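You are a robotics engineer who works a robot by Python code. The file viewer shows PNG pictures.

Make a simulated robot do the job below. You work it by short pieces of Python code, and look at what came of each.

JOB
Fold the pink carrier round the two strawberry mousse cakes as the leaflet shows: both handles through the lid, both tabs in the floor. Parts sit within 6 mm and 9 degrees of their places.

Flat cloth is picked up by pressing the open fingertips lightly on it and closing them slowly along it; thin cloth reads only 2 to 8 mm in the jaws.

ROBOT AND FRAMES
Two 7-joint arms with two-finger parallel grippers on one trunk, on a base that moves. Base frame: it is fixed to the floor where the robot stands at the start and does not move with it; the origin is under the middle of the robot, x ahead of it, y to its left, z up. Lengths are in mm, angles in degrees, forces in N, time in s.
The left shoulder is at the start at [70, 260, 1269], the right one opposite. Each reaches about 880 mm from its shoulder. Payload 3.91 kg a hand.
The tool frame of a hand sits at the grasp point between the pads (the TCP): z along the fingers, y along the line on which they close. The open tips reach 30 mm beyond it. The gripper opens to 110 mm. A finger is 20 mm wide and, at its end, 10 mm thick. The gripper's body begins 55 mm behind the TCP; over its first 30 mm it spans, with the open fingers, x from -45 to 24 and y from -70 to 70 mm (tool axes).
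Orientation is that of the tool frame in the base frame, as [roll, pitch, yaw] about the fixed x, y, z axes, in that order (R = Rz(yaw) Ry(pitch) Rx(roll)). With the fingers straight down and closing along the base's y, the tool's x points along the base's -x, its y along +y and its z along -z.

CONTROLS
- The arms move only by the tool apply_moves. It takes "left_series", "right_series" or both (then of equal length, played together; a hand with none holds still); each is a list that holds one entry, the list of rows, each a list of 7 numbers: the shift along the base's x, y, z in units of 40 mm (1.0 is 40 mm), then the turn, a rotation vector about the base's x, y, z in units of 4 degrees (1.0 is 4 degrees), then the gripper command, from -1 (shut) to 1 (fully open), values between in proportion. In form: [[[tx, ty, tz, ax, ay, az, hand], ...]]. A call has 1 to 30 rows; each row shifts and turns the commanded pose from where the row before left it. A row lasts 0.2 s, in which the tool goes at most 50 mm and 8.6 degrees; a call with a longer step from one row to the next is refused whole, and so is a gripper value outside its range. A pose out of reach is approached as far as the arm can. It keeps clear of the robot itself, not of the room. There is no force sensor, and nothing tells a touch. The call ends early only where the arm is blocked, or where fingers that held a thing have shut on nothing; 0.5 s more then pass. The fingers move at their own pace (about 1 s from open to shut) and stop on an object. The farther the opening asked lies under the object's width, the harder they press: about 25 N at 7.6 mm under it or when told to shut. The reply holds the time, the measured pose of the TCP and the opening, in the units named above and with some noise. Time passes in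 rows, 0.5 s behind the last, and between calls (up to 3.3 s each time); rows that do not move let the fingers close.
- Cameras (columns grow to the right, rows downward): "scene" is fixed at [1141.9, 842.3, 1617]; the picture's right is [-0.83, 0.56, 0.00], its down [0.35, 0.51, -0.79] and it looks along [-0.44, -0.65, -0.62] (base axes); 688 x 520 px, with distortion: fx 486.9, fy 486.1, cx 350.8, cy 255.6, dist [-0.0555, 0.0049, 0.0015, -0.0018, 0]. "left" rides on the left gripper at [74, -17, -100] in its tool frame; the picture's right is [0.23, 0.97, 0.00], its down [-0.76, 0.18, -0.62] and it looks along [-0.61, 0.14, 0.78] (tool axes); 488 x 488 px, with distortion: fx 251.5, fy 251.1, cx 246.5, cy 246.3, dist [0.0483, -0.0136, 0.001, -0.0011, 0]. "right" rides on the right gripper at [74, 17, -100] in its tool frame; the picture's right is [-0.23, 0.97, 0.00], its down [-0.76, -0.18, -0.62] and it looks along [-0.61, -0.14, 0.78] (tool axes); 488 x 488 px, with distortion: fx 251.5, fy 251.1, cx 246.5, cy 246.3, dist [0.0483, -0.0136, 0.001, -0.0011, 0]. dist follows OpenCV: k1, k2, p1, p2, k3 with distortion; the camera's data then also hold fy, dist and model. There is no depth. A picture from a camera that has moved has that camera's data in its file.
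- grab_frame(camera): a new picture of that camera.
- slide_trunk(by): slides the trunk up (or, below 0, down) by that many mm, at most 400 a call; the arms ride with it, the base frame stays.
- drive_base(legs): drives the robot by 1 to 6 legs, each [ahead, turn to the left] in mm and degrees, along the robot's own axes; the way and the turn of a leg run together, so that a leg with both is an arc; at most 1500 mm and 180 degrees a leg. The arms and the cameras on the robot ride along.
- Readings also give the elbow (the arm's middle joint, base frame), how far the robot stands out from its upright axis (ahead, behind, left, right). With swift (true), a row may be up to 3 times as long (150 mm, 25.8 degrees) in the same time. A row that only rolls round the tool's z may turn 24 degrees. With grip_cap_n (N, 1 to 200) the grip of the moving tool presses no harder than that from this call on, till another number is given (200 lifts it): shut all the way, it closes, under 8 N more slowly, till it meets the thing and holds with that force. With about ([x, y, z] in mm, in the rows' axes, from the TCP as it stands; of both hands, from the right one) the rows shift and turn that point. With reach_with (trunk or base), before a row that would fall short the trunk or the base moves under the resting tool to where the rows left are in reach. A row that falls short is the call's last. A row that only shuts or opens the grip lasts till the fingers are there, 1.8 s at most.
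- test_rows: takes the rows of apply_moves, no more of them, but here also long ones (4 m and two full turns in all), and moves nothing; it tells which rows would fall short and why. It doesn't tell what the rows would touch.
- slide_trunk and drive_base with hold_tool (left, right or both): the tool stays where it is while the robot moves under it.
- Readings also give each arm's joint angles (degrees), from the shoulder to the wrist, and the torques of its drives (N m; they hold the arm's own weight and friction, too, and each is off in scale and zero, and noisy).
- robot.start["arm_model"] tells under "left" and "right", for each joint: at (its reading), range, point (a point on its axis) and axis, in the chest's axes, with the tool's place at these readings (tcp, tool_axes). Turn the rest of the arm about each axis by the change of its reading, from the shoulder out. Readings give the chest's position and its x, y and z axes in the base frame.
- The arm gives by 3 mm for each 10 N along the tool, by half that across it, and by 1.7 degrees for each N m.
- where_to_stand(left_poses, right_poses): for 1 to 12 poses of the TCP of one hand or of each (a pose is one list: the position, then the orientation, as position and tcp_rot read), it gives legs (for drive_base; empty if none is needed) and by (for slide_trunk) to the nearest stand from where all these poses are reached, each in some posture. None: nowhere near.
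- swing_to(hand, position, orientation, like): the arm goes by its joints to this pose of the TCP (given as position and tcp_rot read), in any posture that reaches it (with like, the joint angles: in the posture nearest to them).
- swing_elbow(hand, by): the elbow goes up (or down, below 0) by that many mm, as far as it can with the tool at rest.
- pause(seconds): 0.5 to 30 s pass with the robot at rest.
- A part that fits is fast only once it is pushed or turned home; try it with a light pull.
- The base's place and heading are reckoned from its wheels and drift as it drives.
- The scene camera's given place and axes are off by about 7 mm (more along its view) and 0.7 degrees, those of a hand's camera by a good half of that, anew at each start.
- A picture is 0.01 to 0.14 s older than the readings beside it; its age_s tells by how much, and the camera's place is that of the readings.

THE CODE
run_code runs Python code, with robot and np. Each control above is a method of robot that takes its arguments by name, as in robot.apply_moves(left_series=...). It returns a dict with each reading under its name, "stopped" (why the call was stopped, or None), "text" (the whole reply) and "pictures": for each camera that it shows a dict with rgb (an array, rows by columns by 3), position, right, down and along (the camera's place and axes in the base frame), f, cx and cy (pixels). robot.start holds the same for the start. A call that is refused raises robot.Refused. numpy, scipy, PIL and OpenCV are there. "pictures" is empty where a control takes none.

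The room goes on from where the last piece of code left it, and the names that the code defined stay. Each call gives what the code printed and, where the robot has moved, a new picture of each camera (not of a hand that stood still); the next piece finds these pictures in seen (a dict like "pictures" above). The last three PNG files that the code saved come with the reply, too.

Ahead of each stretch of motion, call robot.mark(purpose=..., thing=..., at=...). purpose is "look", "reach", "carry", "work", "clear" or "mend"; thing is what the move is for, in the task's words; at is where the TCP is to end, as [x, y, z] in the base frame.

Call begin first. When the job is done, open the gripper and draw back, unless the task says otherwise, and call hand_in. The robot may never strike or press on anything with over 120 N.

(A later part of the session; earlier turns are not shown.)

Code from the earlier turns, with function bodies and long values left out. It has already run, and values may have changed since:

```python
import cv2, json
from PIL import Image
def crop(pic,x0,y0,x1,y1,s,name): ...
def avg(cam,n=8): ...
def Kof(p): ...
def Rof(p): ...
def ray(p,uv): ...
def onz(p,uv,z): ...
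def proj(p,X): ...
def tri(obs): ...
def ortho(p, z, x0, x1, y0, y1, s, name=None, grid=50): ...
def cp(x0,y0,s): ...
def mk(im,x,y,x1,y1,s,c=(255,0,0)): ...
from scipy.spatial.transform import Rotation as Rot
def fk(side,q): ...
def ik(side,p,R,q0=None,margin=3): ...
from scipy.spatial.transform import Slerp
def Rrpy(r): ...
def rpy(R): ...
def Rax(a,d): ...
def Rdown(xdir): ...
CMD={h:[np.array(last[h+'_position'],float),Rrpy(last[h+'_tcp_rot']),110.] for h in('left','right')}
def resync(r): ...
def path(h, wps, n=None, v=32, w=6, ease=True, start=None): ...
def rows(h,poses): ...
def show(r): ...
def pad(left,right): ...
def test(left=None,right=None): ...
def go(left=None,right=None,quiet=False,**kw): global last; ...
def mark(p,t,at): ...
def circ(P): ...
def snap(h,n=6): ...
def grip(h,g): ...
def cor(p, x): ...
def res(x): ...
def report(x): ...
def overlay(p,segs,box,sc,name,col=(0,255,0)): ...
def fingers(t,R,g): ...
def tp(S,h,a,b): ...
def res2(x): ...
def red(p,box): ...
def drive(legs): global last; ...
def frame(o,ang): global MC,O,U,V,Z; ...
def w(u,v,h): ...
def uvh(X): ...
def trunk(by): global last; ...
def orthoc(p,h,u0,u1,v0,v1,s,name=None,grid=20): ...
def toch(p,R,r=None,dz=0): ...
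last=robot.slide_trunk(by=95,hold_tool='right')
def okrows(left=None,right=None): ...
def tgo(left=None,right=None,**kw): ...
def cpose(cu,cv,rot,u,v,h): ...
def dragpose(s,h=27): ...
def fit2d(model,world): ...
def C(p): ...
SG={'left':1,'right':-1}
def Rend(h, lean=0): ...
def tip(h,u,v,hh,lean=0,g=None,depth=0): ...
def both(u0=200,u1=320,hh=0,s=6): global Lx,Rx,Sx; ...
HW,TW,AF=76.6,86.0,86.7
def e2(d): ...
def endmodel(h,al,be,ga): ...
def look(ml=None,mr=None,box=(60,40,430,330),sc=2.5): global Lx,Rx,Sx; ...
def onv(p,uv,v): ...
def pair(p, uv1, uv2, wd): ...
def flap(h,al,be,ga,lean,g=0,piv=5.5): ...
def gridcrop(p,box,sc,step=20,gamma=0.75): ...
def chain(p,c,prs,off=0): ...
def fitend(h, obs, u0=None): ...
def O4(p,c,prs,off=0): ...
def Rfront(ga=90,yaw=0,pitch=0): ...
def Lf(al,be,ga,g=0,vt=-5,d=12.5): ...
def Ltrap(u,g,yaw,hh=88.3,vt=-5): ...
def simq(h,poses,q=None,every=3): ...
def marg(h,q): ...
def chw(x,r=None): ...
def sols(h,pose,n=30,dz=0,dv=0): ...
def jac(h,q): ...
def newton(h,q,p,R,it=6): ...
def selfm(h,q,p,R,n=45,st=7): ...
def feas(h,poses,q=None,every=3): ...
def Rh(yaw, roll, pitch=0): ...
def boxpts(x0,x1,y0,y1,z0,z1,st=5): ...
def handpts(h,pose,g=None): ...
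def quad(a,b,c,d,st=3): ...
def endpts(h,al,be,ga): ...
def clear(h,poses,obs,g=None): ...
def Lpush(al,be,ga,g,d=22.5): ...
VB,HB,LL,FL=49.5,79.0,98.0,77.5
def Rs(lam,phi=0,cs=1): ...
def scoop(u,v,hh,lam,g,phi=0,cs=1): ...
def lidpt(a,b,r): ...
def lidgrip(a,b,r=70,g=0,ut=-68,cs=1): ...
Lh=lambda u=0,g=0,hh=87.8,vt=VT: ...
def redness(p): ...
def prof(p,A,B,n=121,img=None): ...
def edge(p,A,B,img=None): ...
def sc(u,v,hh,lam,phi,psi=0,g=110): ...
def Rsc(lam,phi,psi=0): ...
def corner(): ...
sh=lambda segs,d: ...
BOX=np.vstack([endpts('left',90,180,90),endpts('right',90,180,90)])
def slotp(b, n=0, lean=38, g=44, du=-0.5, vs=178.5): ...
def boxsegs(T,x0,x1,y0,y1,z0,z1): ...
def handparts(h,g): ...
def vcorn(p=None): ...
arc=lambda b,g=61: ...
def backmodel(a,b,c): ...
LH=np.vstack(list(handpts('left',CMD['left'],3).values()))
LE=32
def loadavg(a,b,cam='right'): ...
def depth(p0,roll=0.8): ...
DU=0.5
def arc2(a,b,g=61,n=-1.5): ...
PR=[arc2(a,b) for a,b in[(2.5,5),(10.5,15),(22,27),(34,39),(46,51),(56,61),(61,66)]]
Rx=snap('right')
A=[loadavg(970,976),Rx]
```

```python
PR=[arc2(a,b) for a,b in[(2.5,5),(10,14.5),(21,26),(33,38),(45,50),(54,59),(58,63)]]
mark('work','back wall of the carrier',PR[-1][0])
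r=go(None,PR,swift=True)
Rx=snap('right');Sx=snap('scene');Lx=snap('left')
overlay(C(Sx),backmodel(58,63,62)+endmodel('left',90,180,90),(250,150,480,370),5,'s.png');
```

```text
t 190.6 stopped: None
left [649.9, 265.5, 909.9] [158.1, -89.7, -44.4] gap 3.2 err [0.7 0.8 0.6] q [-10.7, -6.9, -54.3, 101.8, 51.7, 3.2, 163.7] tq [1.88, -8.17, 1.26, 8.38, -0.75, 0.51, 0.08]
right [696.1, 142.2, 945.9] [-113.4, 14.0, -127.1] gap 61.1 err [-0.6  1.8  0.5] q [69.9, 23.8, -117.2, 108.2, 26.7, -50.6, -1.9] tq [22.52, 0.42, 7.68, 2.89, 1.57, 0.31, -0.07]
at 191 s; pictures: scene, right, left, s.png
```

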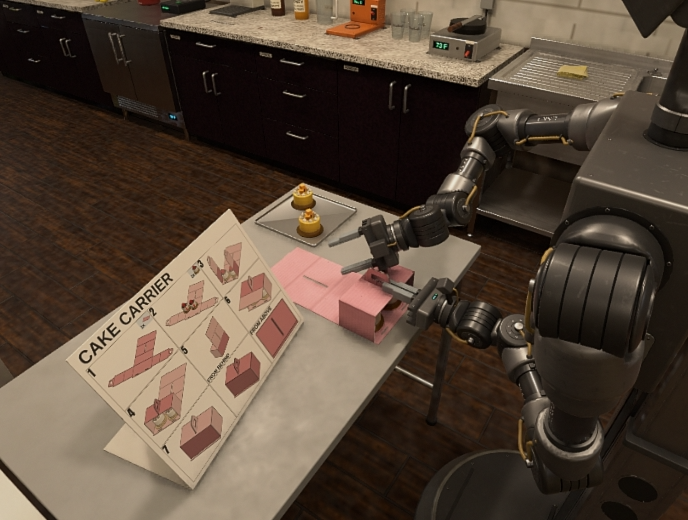

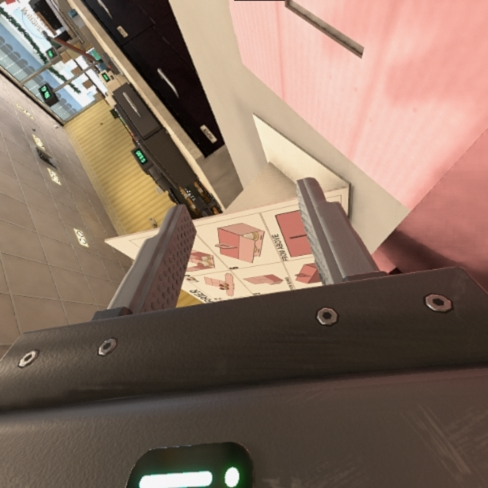

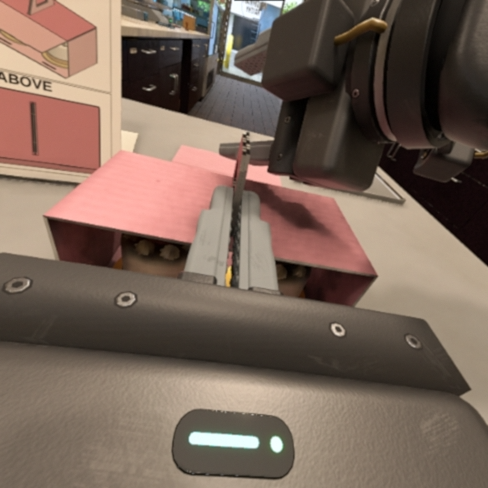

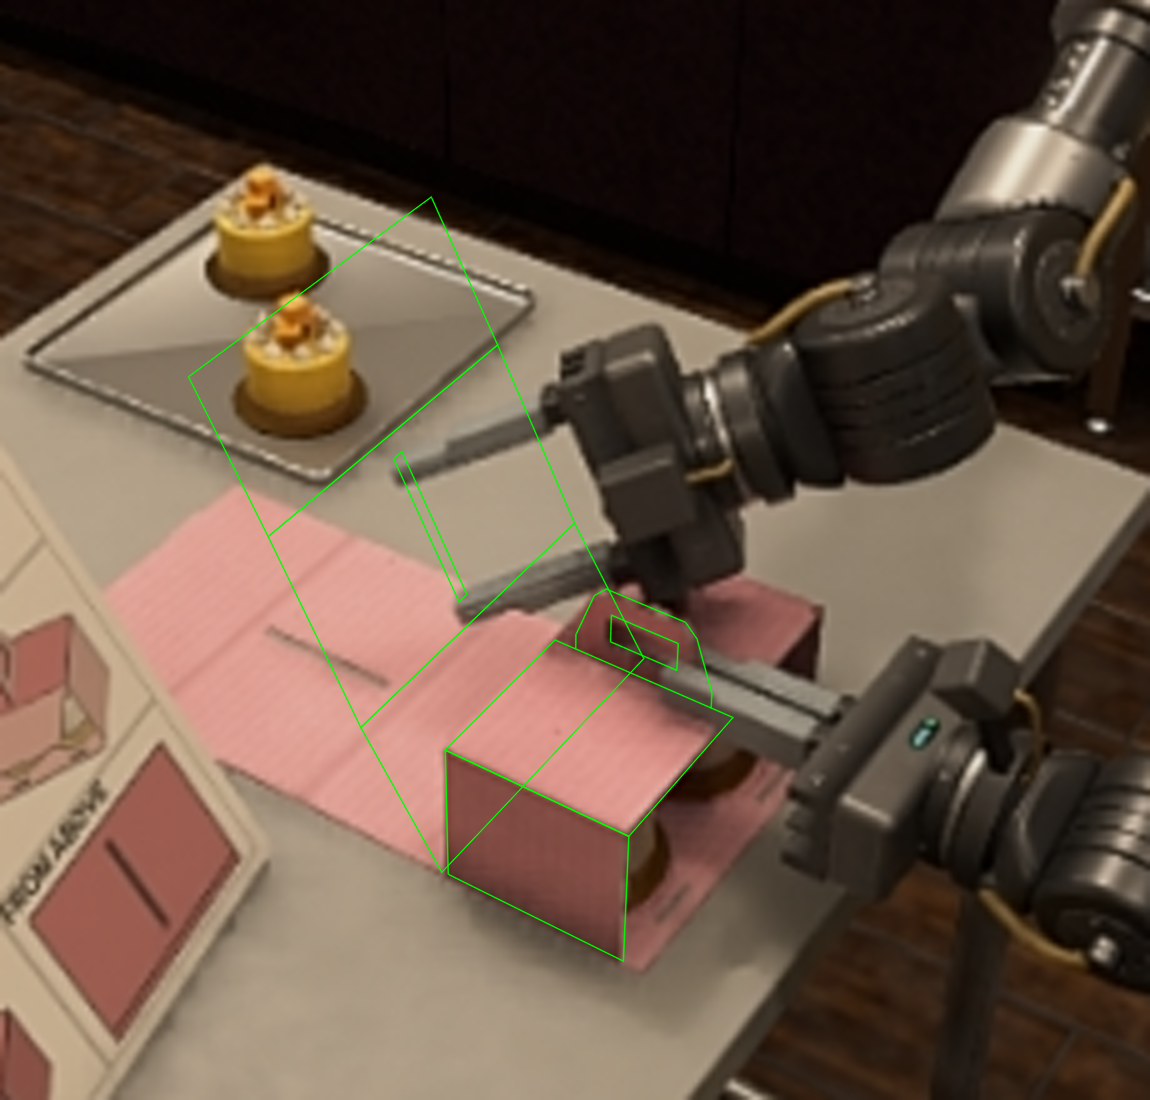

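```python
c=cp(250,150,5)
for px,hh in[((325,478),10),((532,300),10),((300,398),3),((268,268),3)]: print(uvh(onz(C(Sx),c(*px),O[2]+hh)).round())
def tilt(pose,t):
    H=w(0,-56,-1.5);Q=Rax(-U,t);return [H+Q@(pose[0]-H),Q@pose[1],pose[2]]
L0=[w(0.0,-46,87.8),Rfront(),0]
def under(u,v,hh,lam,yaw,roll,g):
    # middle of the lower pad's tip edge at (u,v,hh)
    R=Rax(-U,roll)@Rsc(lam,yaw);return [w(u,v,hh)-R@np.array([0,-g/2,30]),R,g]
pre=under(-100,195,16,78,12,6,80)
Sl=Slerp([0,1],Rot.from_matrix([CMD['right'][1],pre[1]]))
print(uvh(CMD['right'][0]),uvh(pre[0]),np.degrees(Rot.from_matrix(CMD['right'][1]@pre[1].T).magnitude()))
PR=path('right',[(w(-45,112,140),Sl(0.12).as_matrix(),64),(w(-105,160,115),Sl(0.6).as_matrix(),76),(pre[0]+18*Z-3*U,Sl(0.92).as_matrix(),80),pre],w=7.3)
n=len(PR);PL=[L0]*(n-8)+[tilt(L0,t) for t in(0.5,1.5,2.8,4.2,5.6,6.8,7.6,8)]
clear('right',PR,{'box':BOX,'lhand':LH});print(n,[float(round(min(uvh(v)[:,2].min() for v in handpts('right',p).values()))) for p in PR])
print({k:uvh(v).max(0).round() for k,v in handpts('right',pre).items()},{k:uvh(v).min(0).round() for k,v in handpts('left',PL[-1]).items()})
test(PL,PR)
rest=[lidgrip(a,b,66) for a,b in[(30,30),(60,60),(90,90),(90,130),(90,170)]]
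simq('right',PR+rest,every=3);test(None,PR+rest)
```

```text
[-106.  260.   10.]
[-312.  264.   10.]
[-164.  323.    3.]
[-261.  422.    3.]
[ -7.21709697  86.84275412 123.89328242] [-120.38671423  184.06931417   60.327215  ] 146.42016172212234
box (np.float64(16.3), 0, 'body')
lhand (np.float64(28.5), 0, 'body')
24 [78.0, 83.0, 87.0, 90.0, 91.0, 92.0, 93.0, 94.0, 93.0, 91.0, 90.0, 86.0, 82.0, 75.0, 67.0, 58.0, 50.0, 43.0, 35.0, 29.0, 23.0, 16.0, 10.0, 5.0]
{'f+': array([-79., 197., 128.]), 'f-': array([-98., 206.,  36.]), 'body': array([-156.,  217.,  140.]), 'cam': array([-179.,  105.,  108.]), 'wrist': array([-216.,  197.,  162.])} {'f+': array([ -15., -130.,   66.]), 'f-': array([  -0., -130.,   66.]), 'body': array([ -58., -169.,   30.]), 'cam': array([  -0., -201.,  130.]), 'wrist': array([ -48., -362.,   -1.])}
every row is in reach
0 [  71.   26. -116.  109.   21.  -49.    5.] 0.0 elbow [-400.  -72.  322.]
3 [  75.   31. -111.  108.    4.  -41.   29.] 0.0 elbow [-431.  -77.  351.]
6 [  76.   34. -107.  104.   -6.  -27.   50.] 0.0 elbow [-450.  -84.  363.]
9 [  75.   36. -103.   97.  -11.  -11.   69.] 0.0 elbow [-461.  -92.  360.]
12 [ 72.  37. -99.  87. -13.   6.  86.] 0.0 elbow [-462.  -98.  344.]
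15 [ 67.  35. -93.  76. -14.  22. 101.] 0.0 elbow [-452. -101.  319.]
18 [ 62.  32. -87.  64. -16.  35. 113.] 0.0 elbow [-433. -103.  291.]
21 [ 57.  28. -82.  54. -17.  44. 122.] 0.0 elbow [-412. -107.  264.]
24 [ 57.   9. -90.  15.  -1.  84. 116.] 0.0 elbow [-291.  -85.  243.]
27 [  65.   41. -117.   92.   26.   39.   24.] 0.0 elbow [-490. -133.  310.]
28 [  64.   38. -125.   89.   36.   39.  -16.] 0.0 elbow [-475. -129.  295.]
every row is in reach
at 191 s; pictures: scene
```

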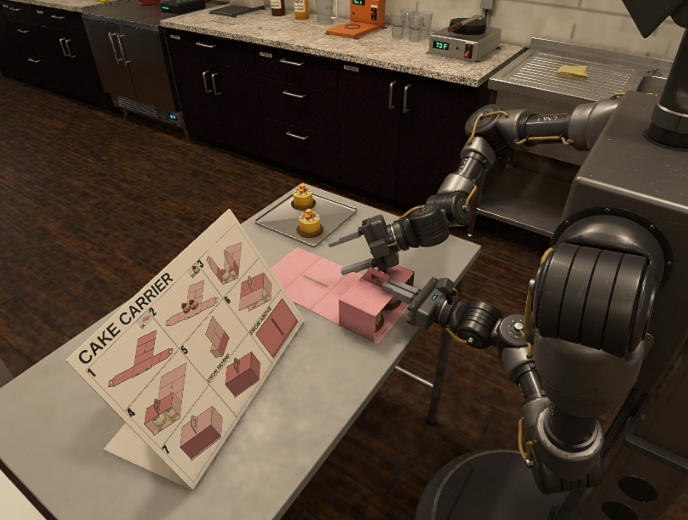

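```python
mark('mend','lid of the carrier',pre[0])
r=tgo(PL,PR,grip_cap_n=200)
Rx=snap('right');Sx=snap('scene');Lx=snap('left')
def tsegs(segs,t):
    H=w(0,-56,-1.5);Q=Rax(-U,t);return [[H+Q@(np.array(p)-H) for p in s] for s in segs]
M=tsegs(backmodel(0,0,0)+endmodel('left',90,180,90),8)
overlay(C(Sx),M,(250,180,480,400),5,'s.png');overlay(C(Rx),M,(30,0,400,330),3.5,'o1.png');
```

```text
t 196.0 stopped: None
left [645.6, 276.8, 910.0] [-0.1, -82.3, 114.1] gap 3.2 err [1.1 0.5 0.2] q [-11.2, -5.6, -55.1, 97.7, 51.3, 14.0, 167.7] tq [1.39, -7.8, 1.13, 8.05, -0.64, 0.76, 0.09]
right [631.0, 6.6, 881.2] [100.3, 7.9, 101.9] gap 78.0 err [-1.6  0.8 -0.6] q [54.9, 25.5, -79.0, 48.8, -17.9, 48.7, 126.0] tq [26.44, 2.77, 5.8, 2.97, 1.2, 0.61, -0.2]
at 196 s; pictures: scene, right, left, s.png, o1.png
```

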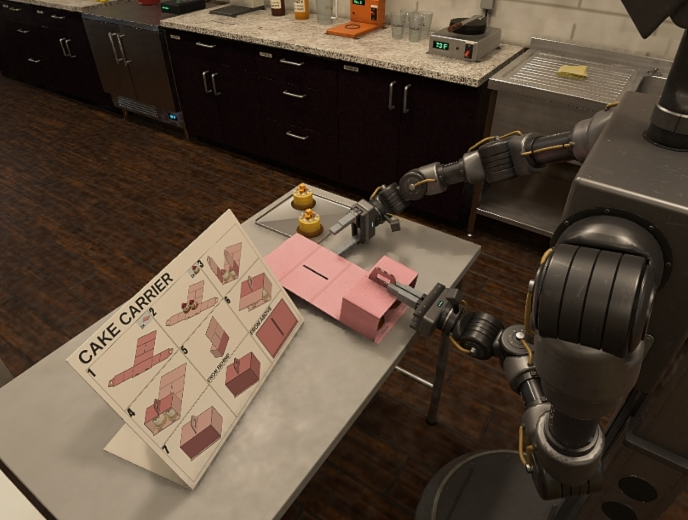

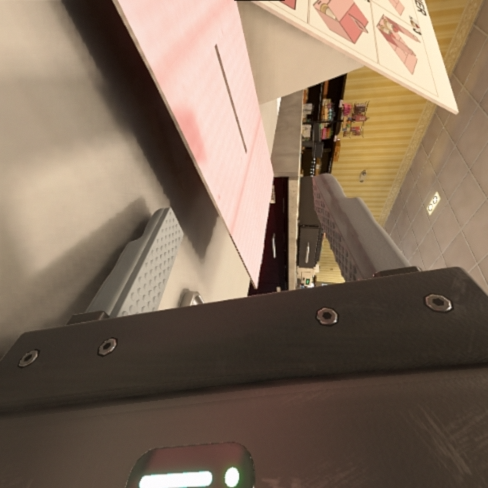

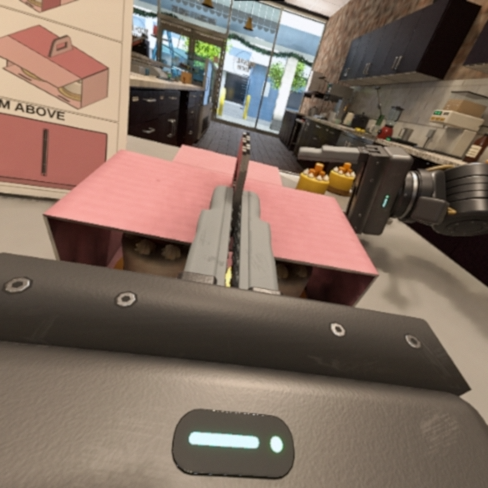

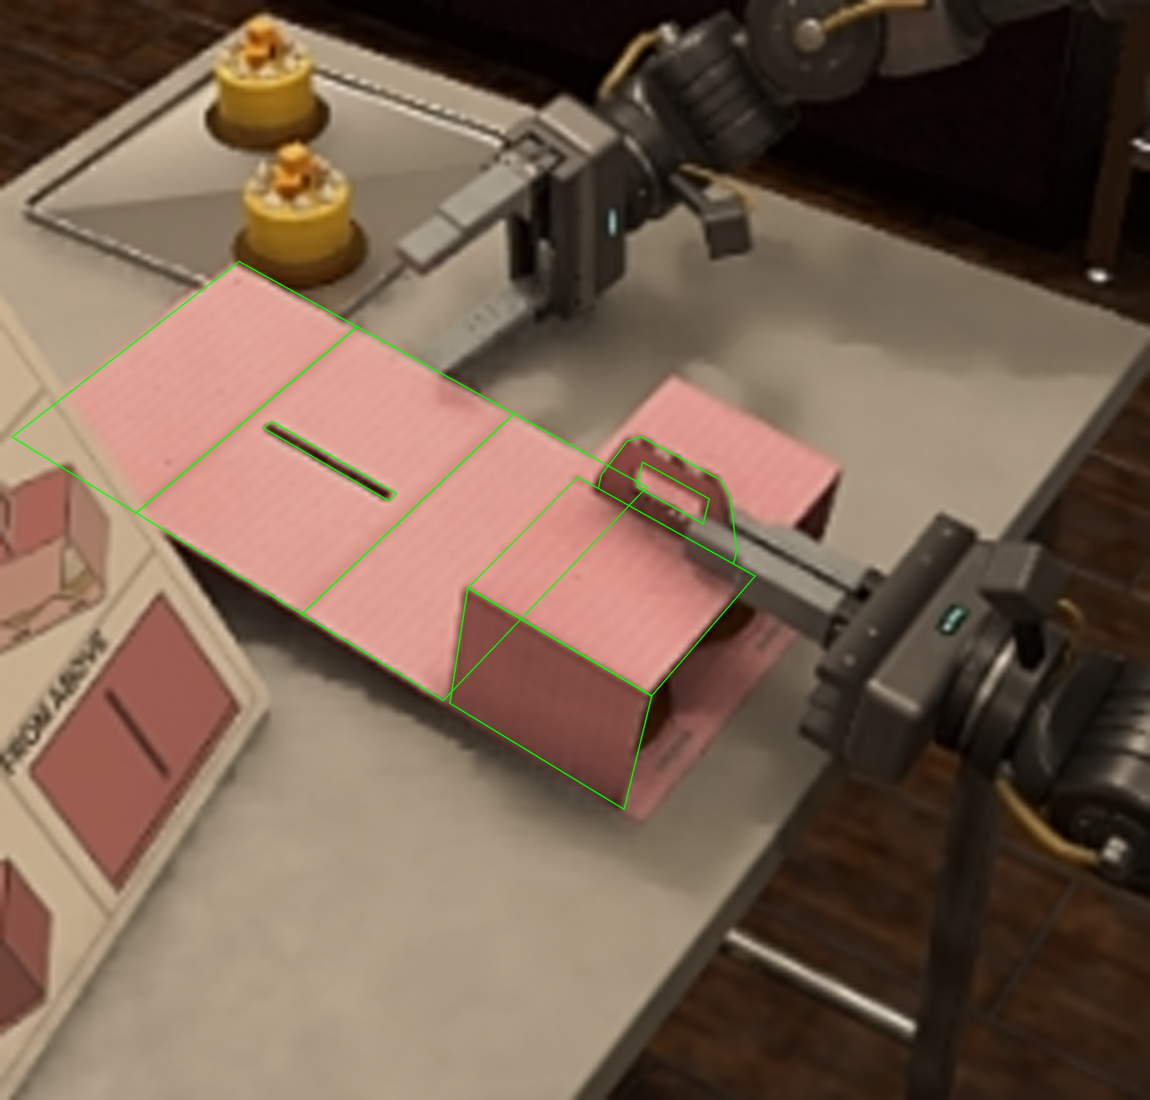

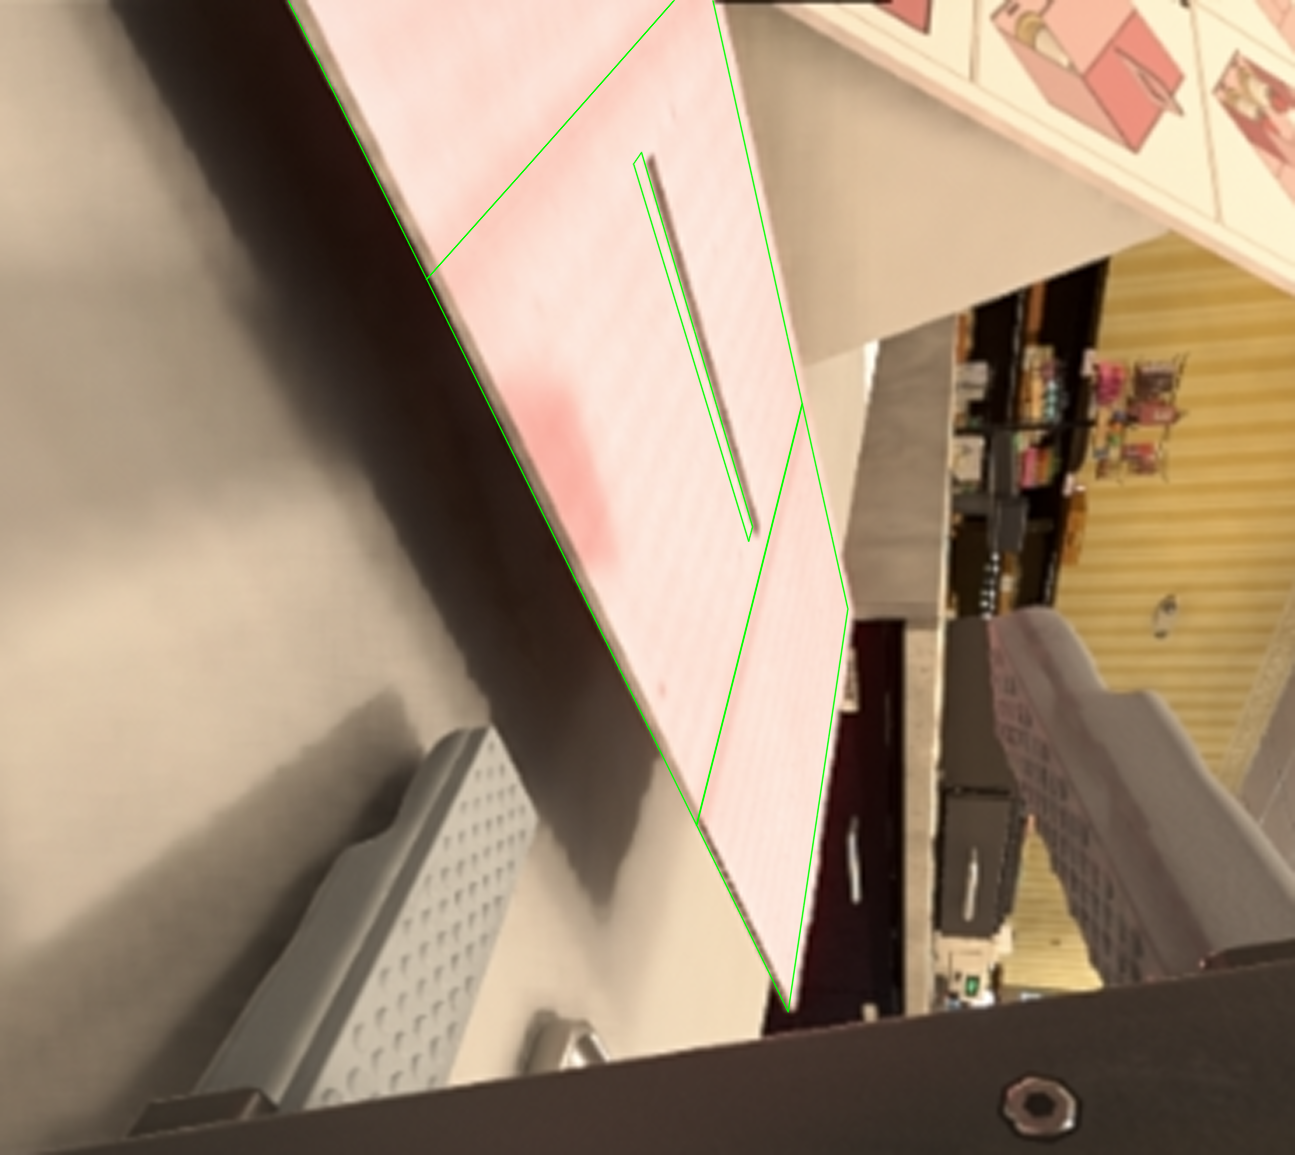

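```python
def rod(u,v,hh,lam,yaw=12,g=0,roll=0):
    R=Rax(-U,roll)@Rsc(lam,yaw);return [w(u,v,hh)-30*R[:,2],R,g]
def fingerpts(g=0,rr=3.5):
    P=[]
    for s in(1,-1):
        for z in np.arange(-45,30.1,1.5):
            T=10 if z>2 else 14.5
            for sx in(1,-1):
                P.append([sx*10,s*g/2,z])
                for t in np.radians([0,22,45,68,90]):P.append([sx*(10-rr+rr*np.cos(t)),s*(g/2+T-rr+rr*np.sin(t)),z])
    return np.array(P)
FP=fingerpts()
def push(a,b,r,lam,u=-62,yaw=12):
    K=lidpt(a,b,r);p=rod(u,K[0],K[1],lam,yaw);X=uvh(FP@p[1].T+p[0]);X=X[X[:,0]>-AF];nn=e2(b-90)
    d=0.8-((X[:,1:]-K)@nn).min();return rod(u,*(K+d*nn),lam,yaw)
E=[rod(-96,192,52,76,g=62,roll=5),rod(-99,193,46,73,g=44,roll=4),rod(-101,194,39,70,g=26,roll=3),rod(-101,195,31,66,g=12,roll=2),rod(-100,195,23,63,roll=1),rod(-96,195,17,60),rod(-87,195,15,60),rod(-77,195,16,61),rod(-69,194,20,64),rod(-64,192,27,68)]
UP=path('right',[push(20,25,62,76),push(35,41,61,78),push(50,56,60,78),push(65,72,59,78),push(80,88,58,78),push(90,99,58,78)],n=15,start=E[-1])
PR=E+UP
PL=[CMD['left']]*9+[tilt(L0,t) for t in(7.5,6.3,4.8,3.2,1.7,0.6,0)]
print([float(round(min(uvh(v)[:,2].min() for v in handpts('right',p,min(80,p[2]+(22 if i<5 else 0))).values()))) for i,p in enumerate(PR)])
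print(np.array([uvh(p[0]+30*p[1][:,2]) for p in UP]).round().tolist())
END=[push(91,b,58+(b-99)*0.12,78-(b-99)*0.12) for b in(120,140,160,180)]
clear('right',PR+END,{'box':BOX,'lhand':LH});simq('right',PR+END,every=3);test(PL,PR+END)
```

```text
[2.0, 4.0, 6.0, 5.0, 3.0, 6.0, 4.0, 3.0, 2.0, 2.0, 0.0, -3.0, -6.0, -6.0, 11.0, 29.0, 45.0, 59.0, 71.0, 80.0, 87.0, 92.0, 95.0, 97.0, 97.0]
[[-64.0, 192.0, 27.0], [-63.0, 192.0, 28.0], [-62.0, 191.0, 29.0], [-62.0, 189.0, 32.0], [-62.0, 183.0, 51.0], [-62.0, 174.0, 70.0], [-62.0, 163.0, 85.0], [-62.0, 151.0, 99.0], [-62.0, 136.0, 111.0], [-62.0, 121.0, 121.0], [-62.0, 105.0, 128.0], [-62.0, 90.0, 133.0], [-62.0, 77.0, 135.0], [-62.0, 65.0, 137.0], [-62.0, 56.0, 138.0]]
box (np.float64(2.5), 28, 'f-')
lhand (np.float64(42.6), 28, 'f+')
0 [ 56.  26. -80.  49. -19.  47. 126.] 0.0 elbow [-399. -107.  255.]
3 [ 60.  26. -85.  51. -24.  39. 127.] 0.0 elbow [-400.  -97.  272.]
6 [ 62.  24. -87.  51. -27.  33. 128.] 0.0 elbow [-386.  -87.  279.]
9 [ 59.  22. -84.  49. -23.  38. 129.] 0.0 elbow [-376.  -93.  263.]
12 [ 56.  20. -82.  44. -21.  46. 129.] 0.0 elbow [-365.  -98.  249.]
15 [ 55.  27. -77.  58. -21.  40. 132.] 0.0 elbow [-405. -113.  251.]
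18 [ 53.  35. -73.  77. -21.  30. 136.] 0.0 elbow [-453. -137.  257.]
21 [ 50.  40. -71.  92. -20.  22. 138.] 0.0 elbow [-485. -163.  258.]
24 [ 47.  44. -71. 100. -18.  18. 139.] 0.0 elbow [-502. -181.  256.]
27 [ 44.  48. -74. 112. -19.   5. 137.] 0.0 elbow [-523. -206.  256.]
28 [ 43.  48. -75. 112. -19.   3. 134.] 0.0 elbow [-521. -210.  250.]
every row is in reach
at 196 s; pictures: scene
```

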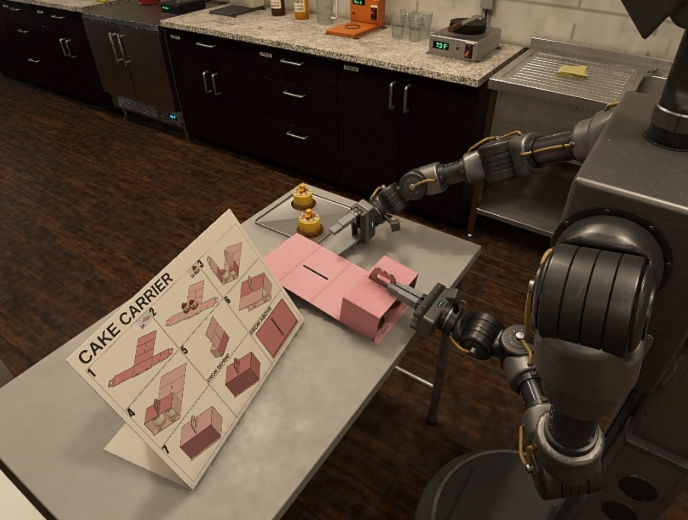

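```python
E1=[rod(-96,192,53,76,g=60,roll=5),rod(-99,193,47,73,g=40,roll=4),rod(-101,194,40,70,g=20,roll=3),rod(-101,195,32,66,g=0,roll=2),rod(-100,195,24,63,roll=1),rod(-96,195,17,60)]
mark('reach','lid of the carrier',E1[-1][0])
r=tgo(None,E1)
Rx=snap('right');overlay(C(Rx),M,(100,50,400,300),4,'o1.png');
```

```text
t 197.6 stopped: None
left [645.6, 276.9, 910.1] [0.0, -82.4, 113.8] gap 3.2 err [1.1 0.6 0.3] q [-11.2, -5.6, -55.1, 97.7, 51.3, 14.0, 167.7] tq [1.22, -7.83, 1.1, 8.44, -0.58, 0.5, 0.04]
right [633.8, 2.0, 853.3] [119.1, 5.9, 103.2] gap 0.1 err [0.3 1.  0.1] q [61.3, 24.8, -86.4, 51.4, -27.5, 34.0, 127.5] tq [27.44, 2.1, 6.43, 1.97, 1.06, 0.7, -0.1]
at 198 s; pictures: scene, right, o1.png
```

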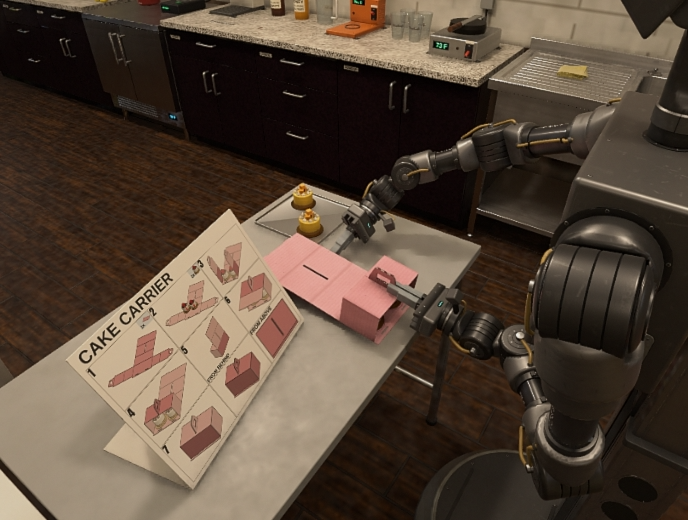

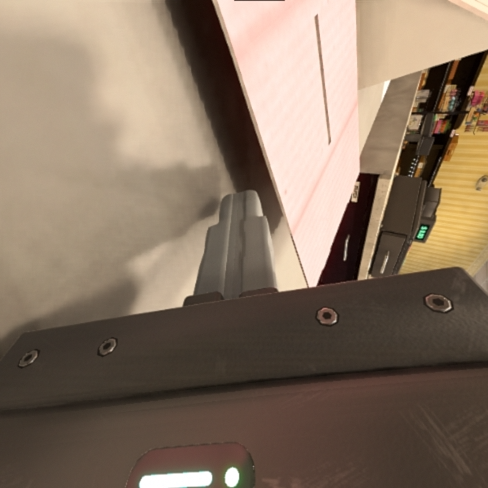

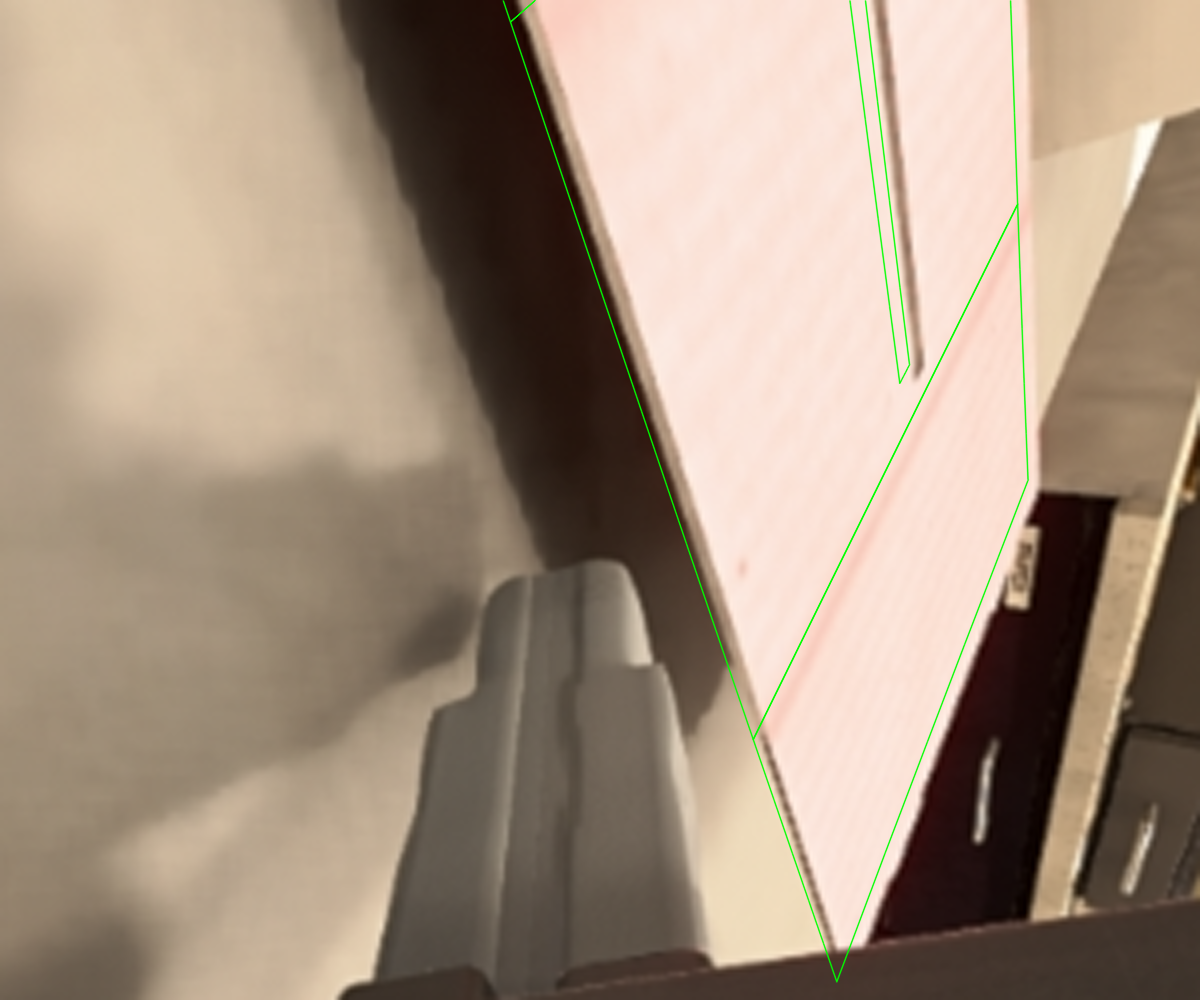

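```python
E2=[rod(-88,195,15.5,60),rod(-78,195,15.5,60),rod(-71,194,20,62),rod(-69,192,28,65)]
UP=path('right',[push(26,31,62,70,-68),push(38,44,61,75,-67),push(50,56,60,78,-67),push(65,72,59,78,-67),push(78,86,58,78,-67),push(88,97,58,78,-67)],n=12,start=E2[-1])
PR=E2+UP
PL=[CMD['left']]*3+[tilt(L0,t) for t in(7.4,6.1,4.5,2.9,1.5,0.5,0)]
print([float(round(min(uvh(v)[:,2].min() for v in handpts('right',p).values()))) for i,p in enumerate(PR)])
assert min(min(uvh(v)[:,2].min() for v in handpts('right',p).values()) for p in PR)>2
mark('work','back wall of the carrier',PR[-1][0])
r=tgo(PL,PR)
def look3(bm=None,lb=(0,0,488,330),ls=3,rb=(0,0,488,330),rs=2.5,sb=(270,170,470,370)):
    global Rx,Sx,Lx
    Rx=snap('right');Sx=snap('scene');Lx=snap('left')
    M=(backmodel(*bm)+endmodel('left',90,180,90)+endmodel('right',90,180,90)) if bm else []
    overlay(C(Sx),M,sb,5,'s.png');overlay(C(Lx),M,lb,ls,'o1.png');overlay(C(Rx),M,rb,rs,'o2.png')
    for h in SG: print(h,'tip',uvh(np.array(last[h+'_position'])+30*Rrpy(last[h+'_tcp_rot'])[:,2]).round(1))
look3((88,97,97))
```

```text
[4.0, 4.0, 5.0, 8.0, 12.0, 17.0, 26.0, 38.0, 51.0, 62.0, 74.0, 83.0, 90.0, 94.0, 96.0, 97.0]
t 201.3 stopped: None
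left [649.8, 265.0, 910.2] [130.5, -89.9, -16.6] gap 3.3 err [0.2 0.1 0.9] q [-11.1, -7.2, -53.7, 101.9, 51.1, 3.5, 163.4] tq [0.89, -8.7, 0.96, 8.3, -0.57, 0.46, -0.01]
right [603.1, 134.6, 965.4] [101.6, 2.4, 102.1] gap 0.1 err [ 0.6 -0.1  0.2] q [47.9, 44.3, -72.0, 99.1, -17.3, 18.7, 139.4] tq [20.02, 5.07, 8.17, 4.23, 1.41, 0.77, -0.07]
left tip [  0.3 -16.1  88.7]
right tip [-66.5  60.6 137.9]
at 201 s; pictures: scene, right, left, s.png, o1.png, o2.png
```

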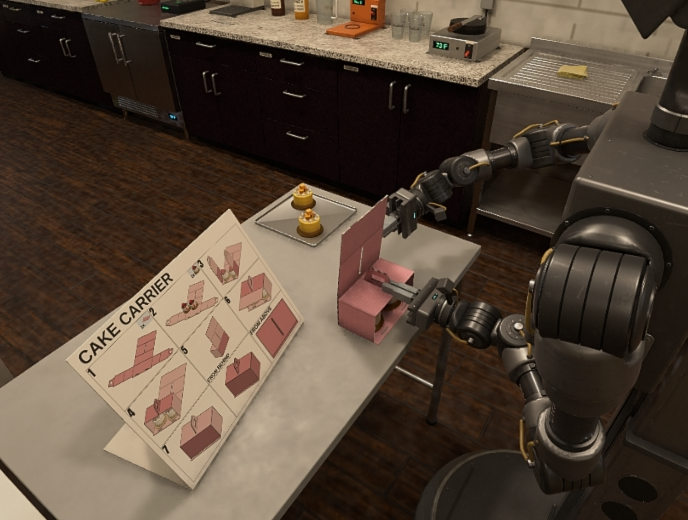

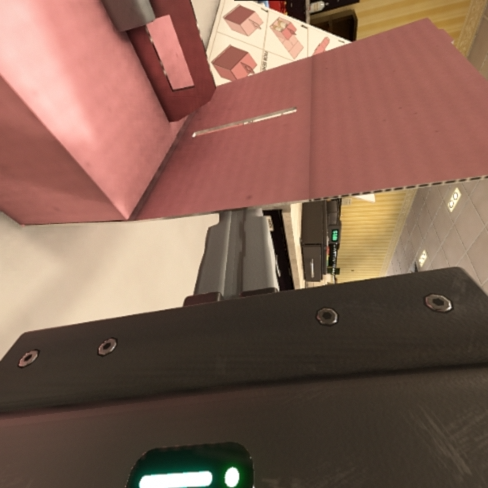

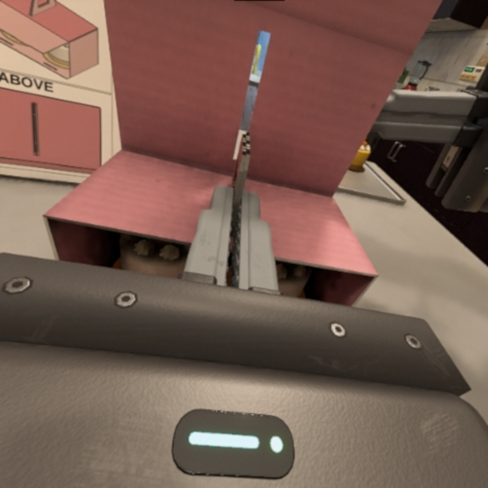

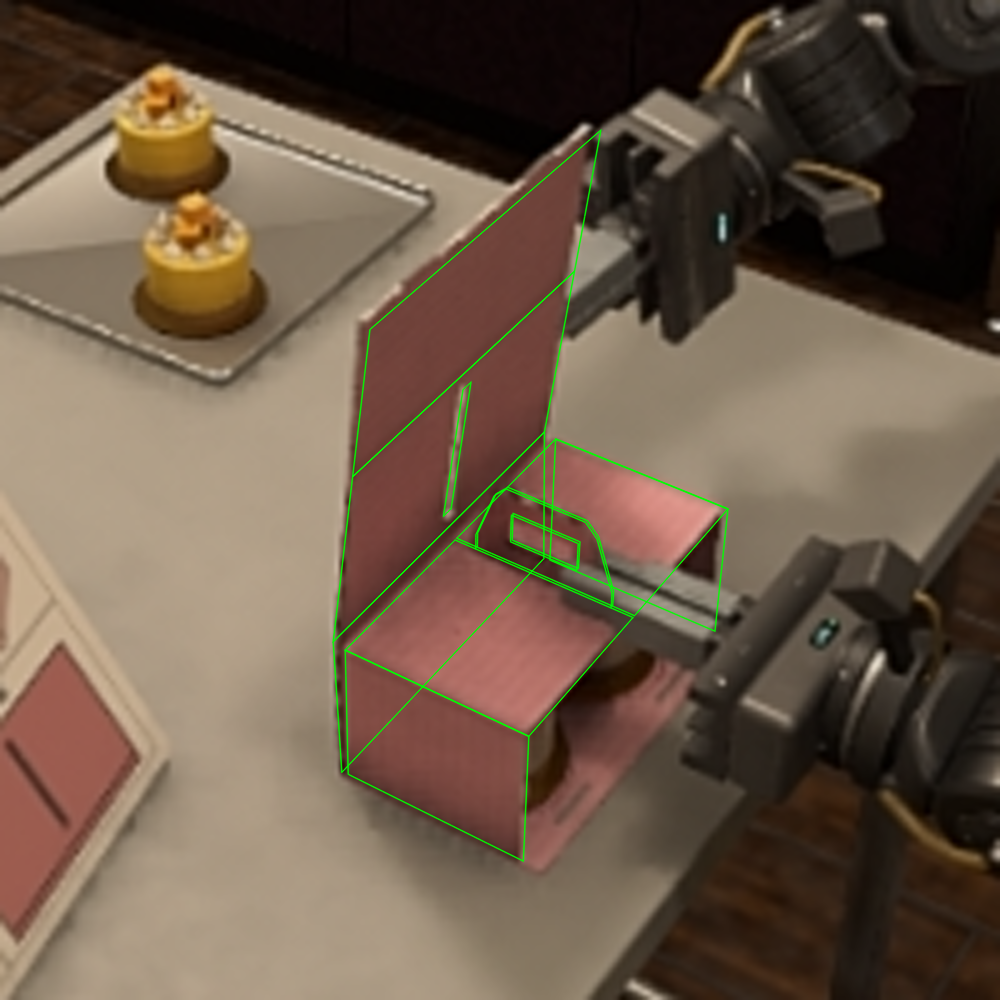

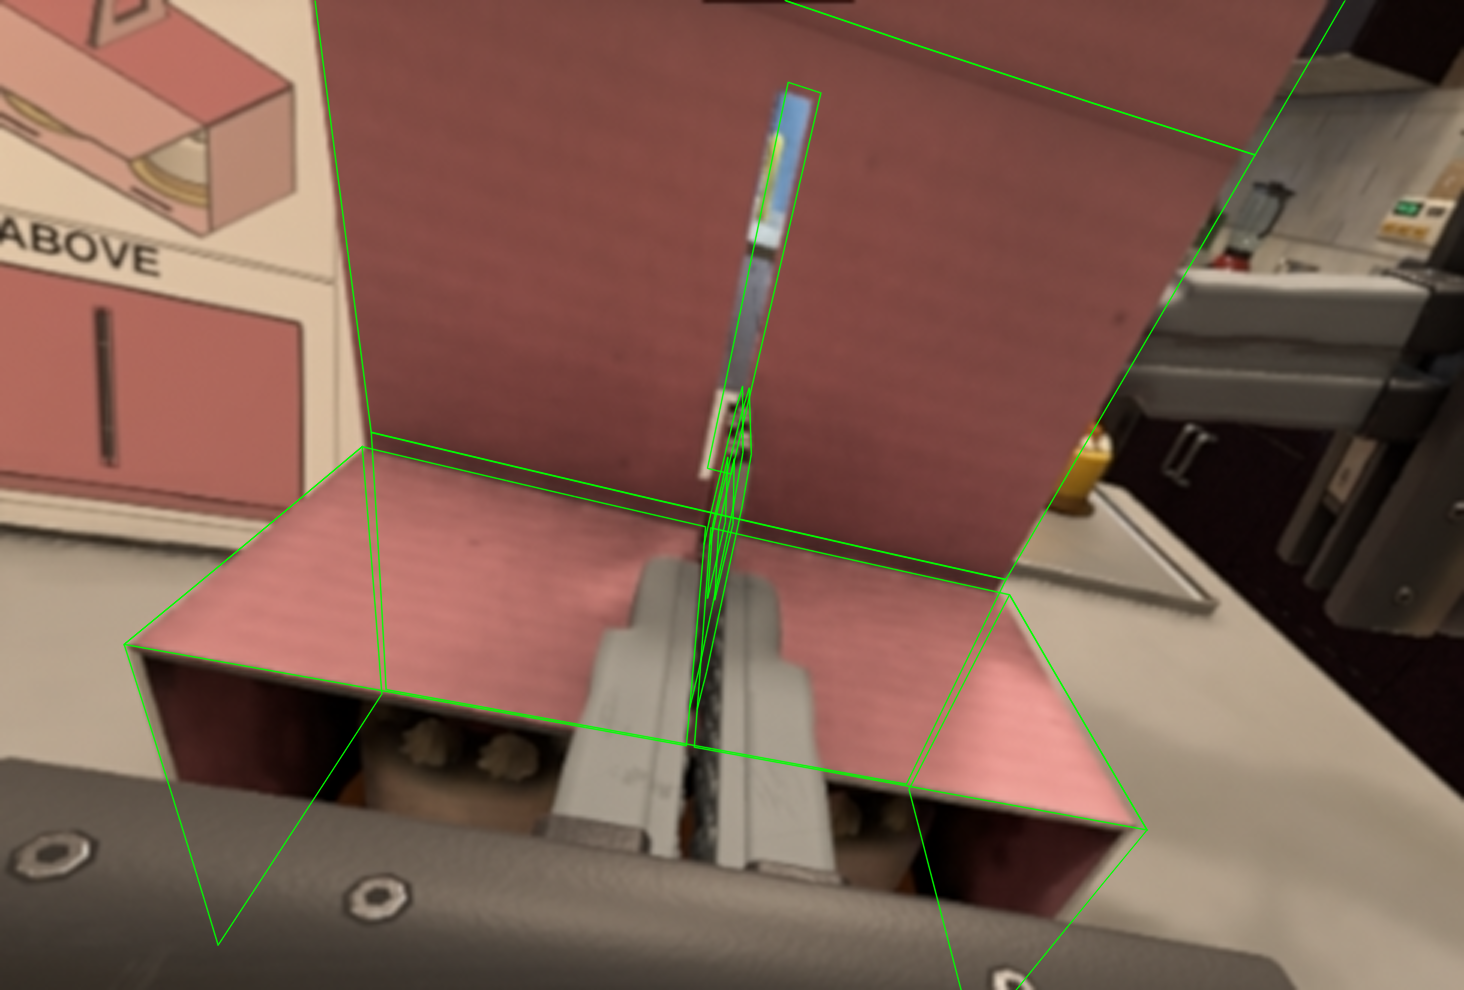

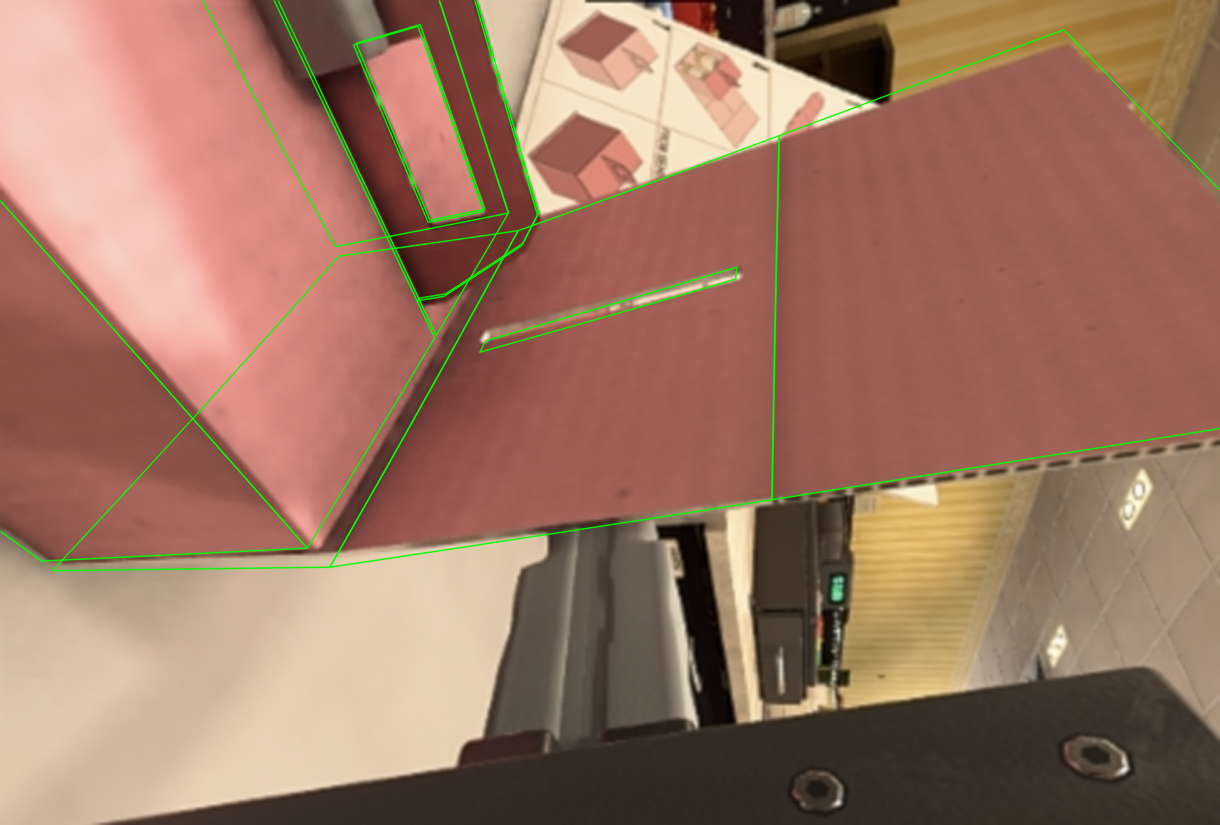

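```python
lidp=lambda b,u=-67:push(91,b,58+(b-95)*0.1,78-(b-95)*0.1,u)
PR=[lidp(b) for b in(98,104,111,117,120)]
PL=[[w(u,-46,87.5),Rfront(),0] for u in(0.5,1.0,1.3)]
mark('work','lid of the carrier',lidp(155)[0])
r=tgo(PL,PR)
look3((91,120,120),lb=(180,20,320,230),ls=6,rb=(50,0,400,260),rs=3.5)
crop(Lx,200,30,300,200,8,'o1.png')
```

```text
t 202.7 stopped: None
left [650.7, 265.7, 908.6] [108.9, -90.0, 4.9] gap 3.2 err [-0.1  0.3 -0.4] q [-11.1, -6.9, -53.7, 102.0, 50.9, 3.5, 163.6] tq [1.94, -8.55, 1.73, 8.59, -0.34, 0.61, -0.05]
right [589.2, 163.9, 966.6] [104.1, 2.6, 102.0] gap 0.1 err [-1.4  1.6  0.1] q [46.4, 47.1, -72.0, 106.4, -17.9, 12.7, 139.7] tq [17.76, 5.27, 7.34, 4.74, 1.41, 0.95, -0.09]
left tip [  1.3 -16.3  87.1]
right tip [-67.7  28.2 137.8]
at 203 s; pictures: scene, right, left, s.png, o2.png, o1.png
```

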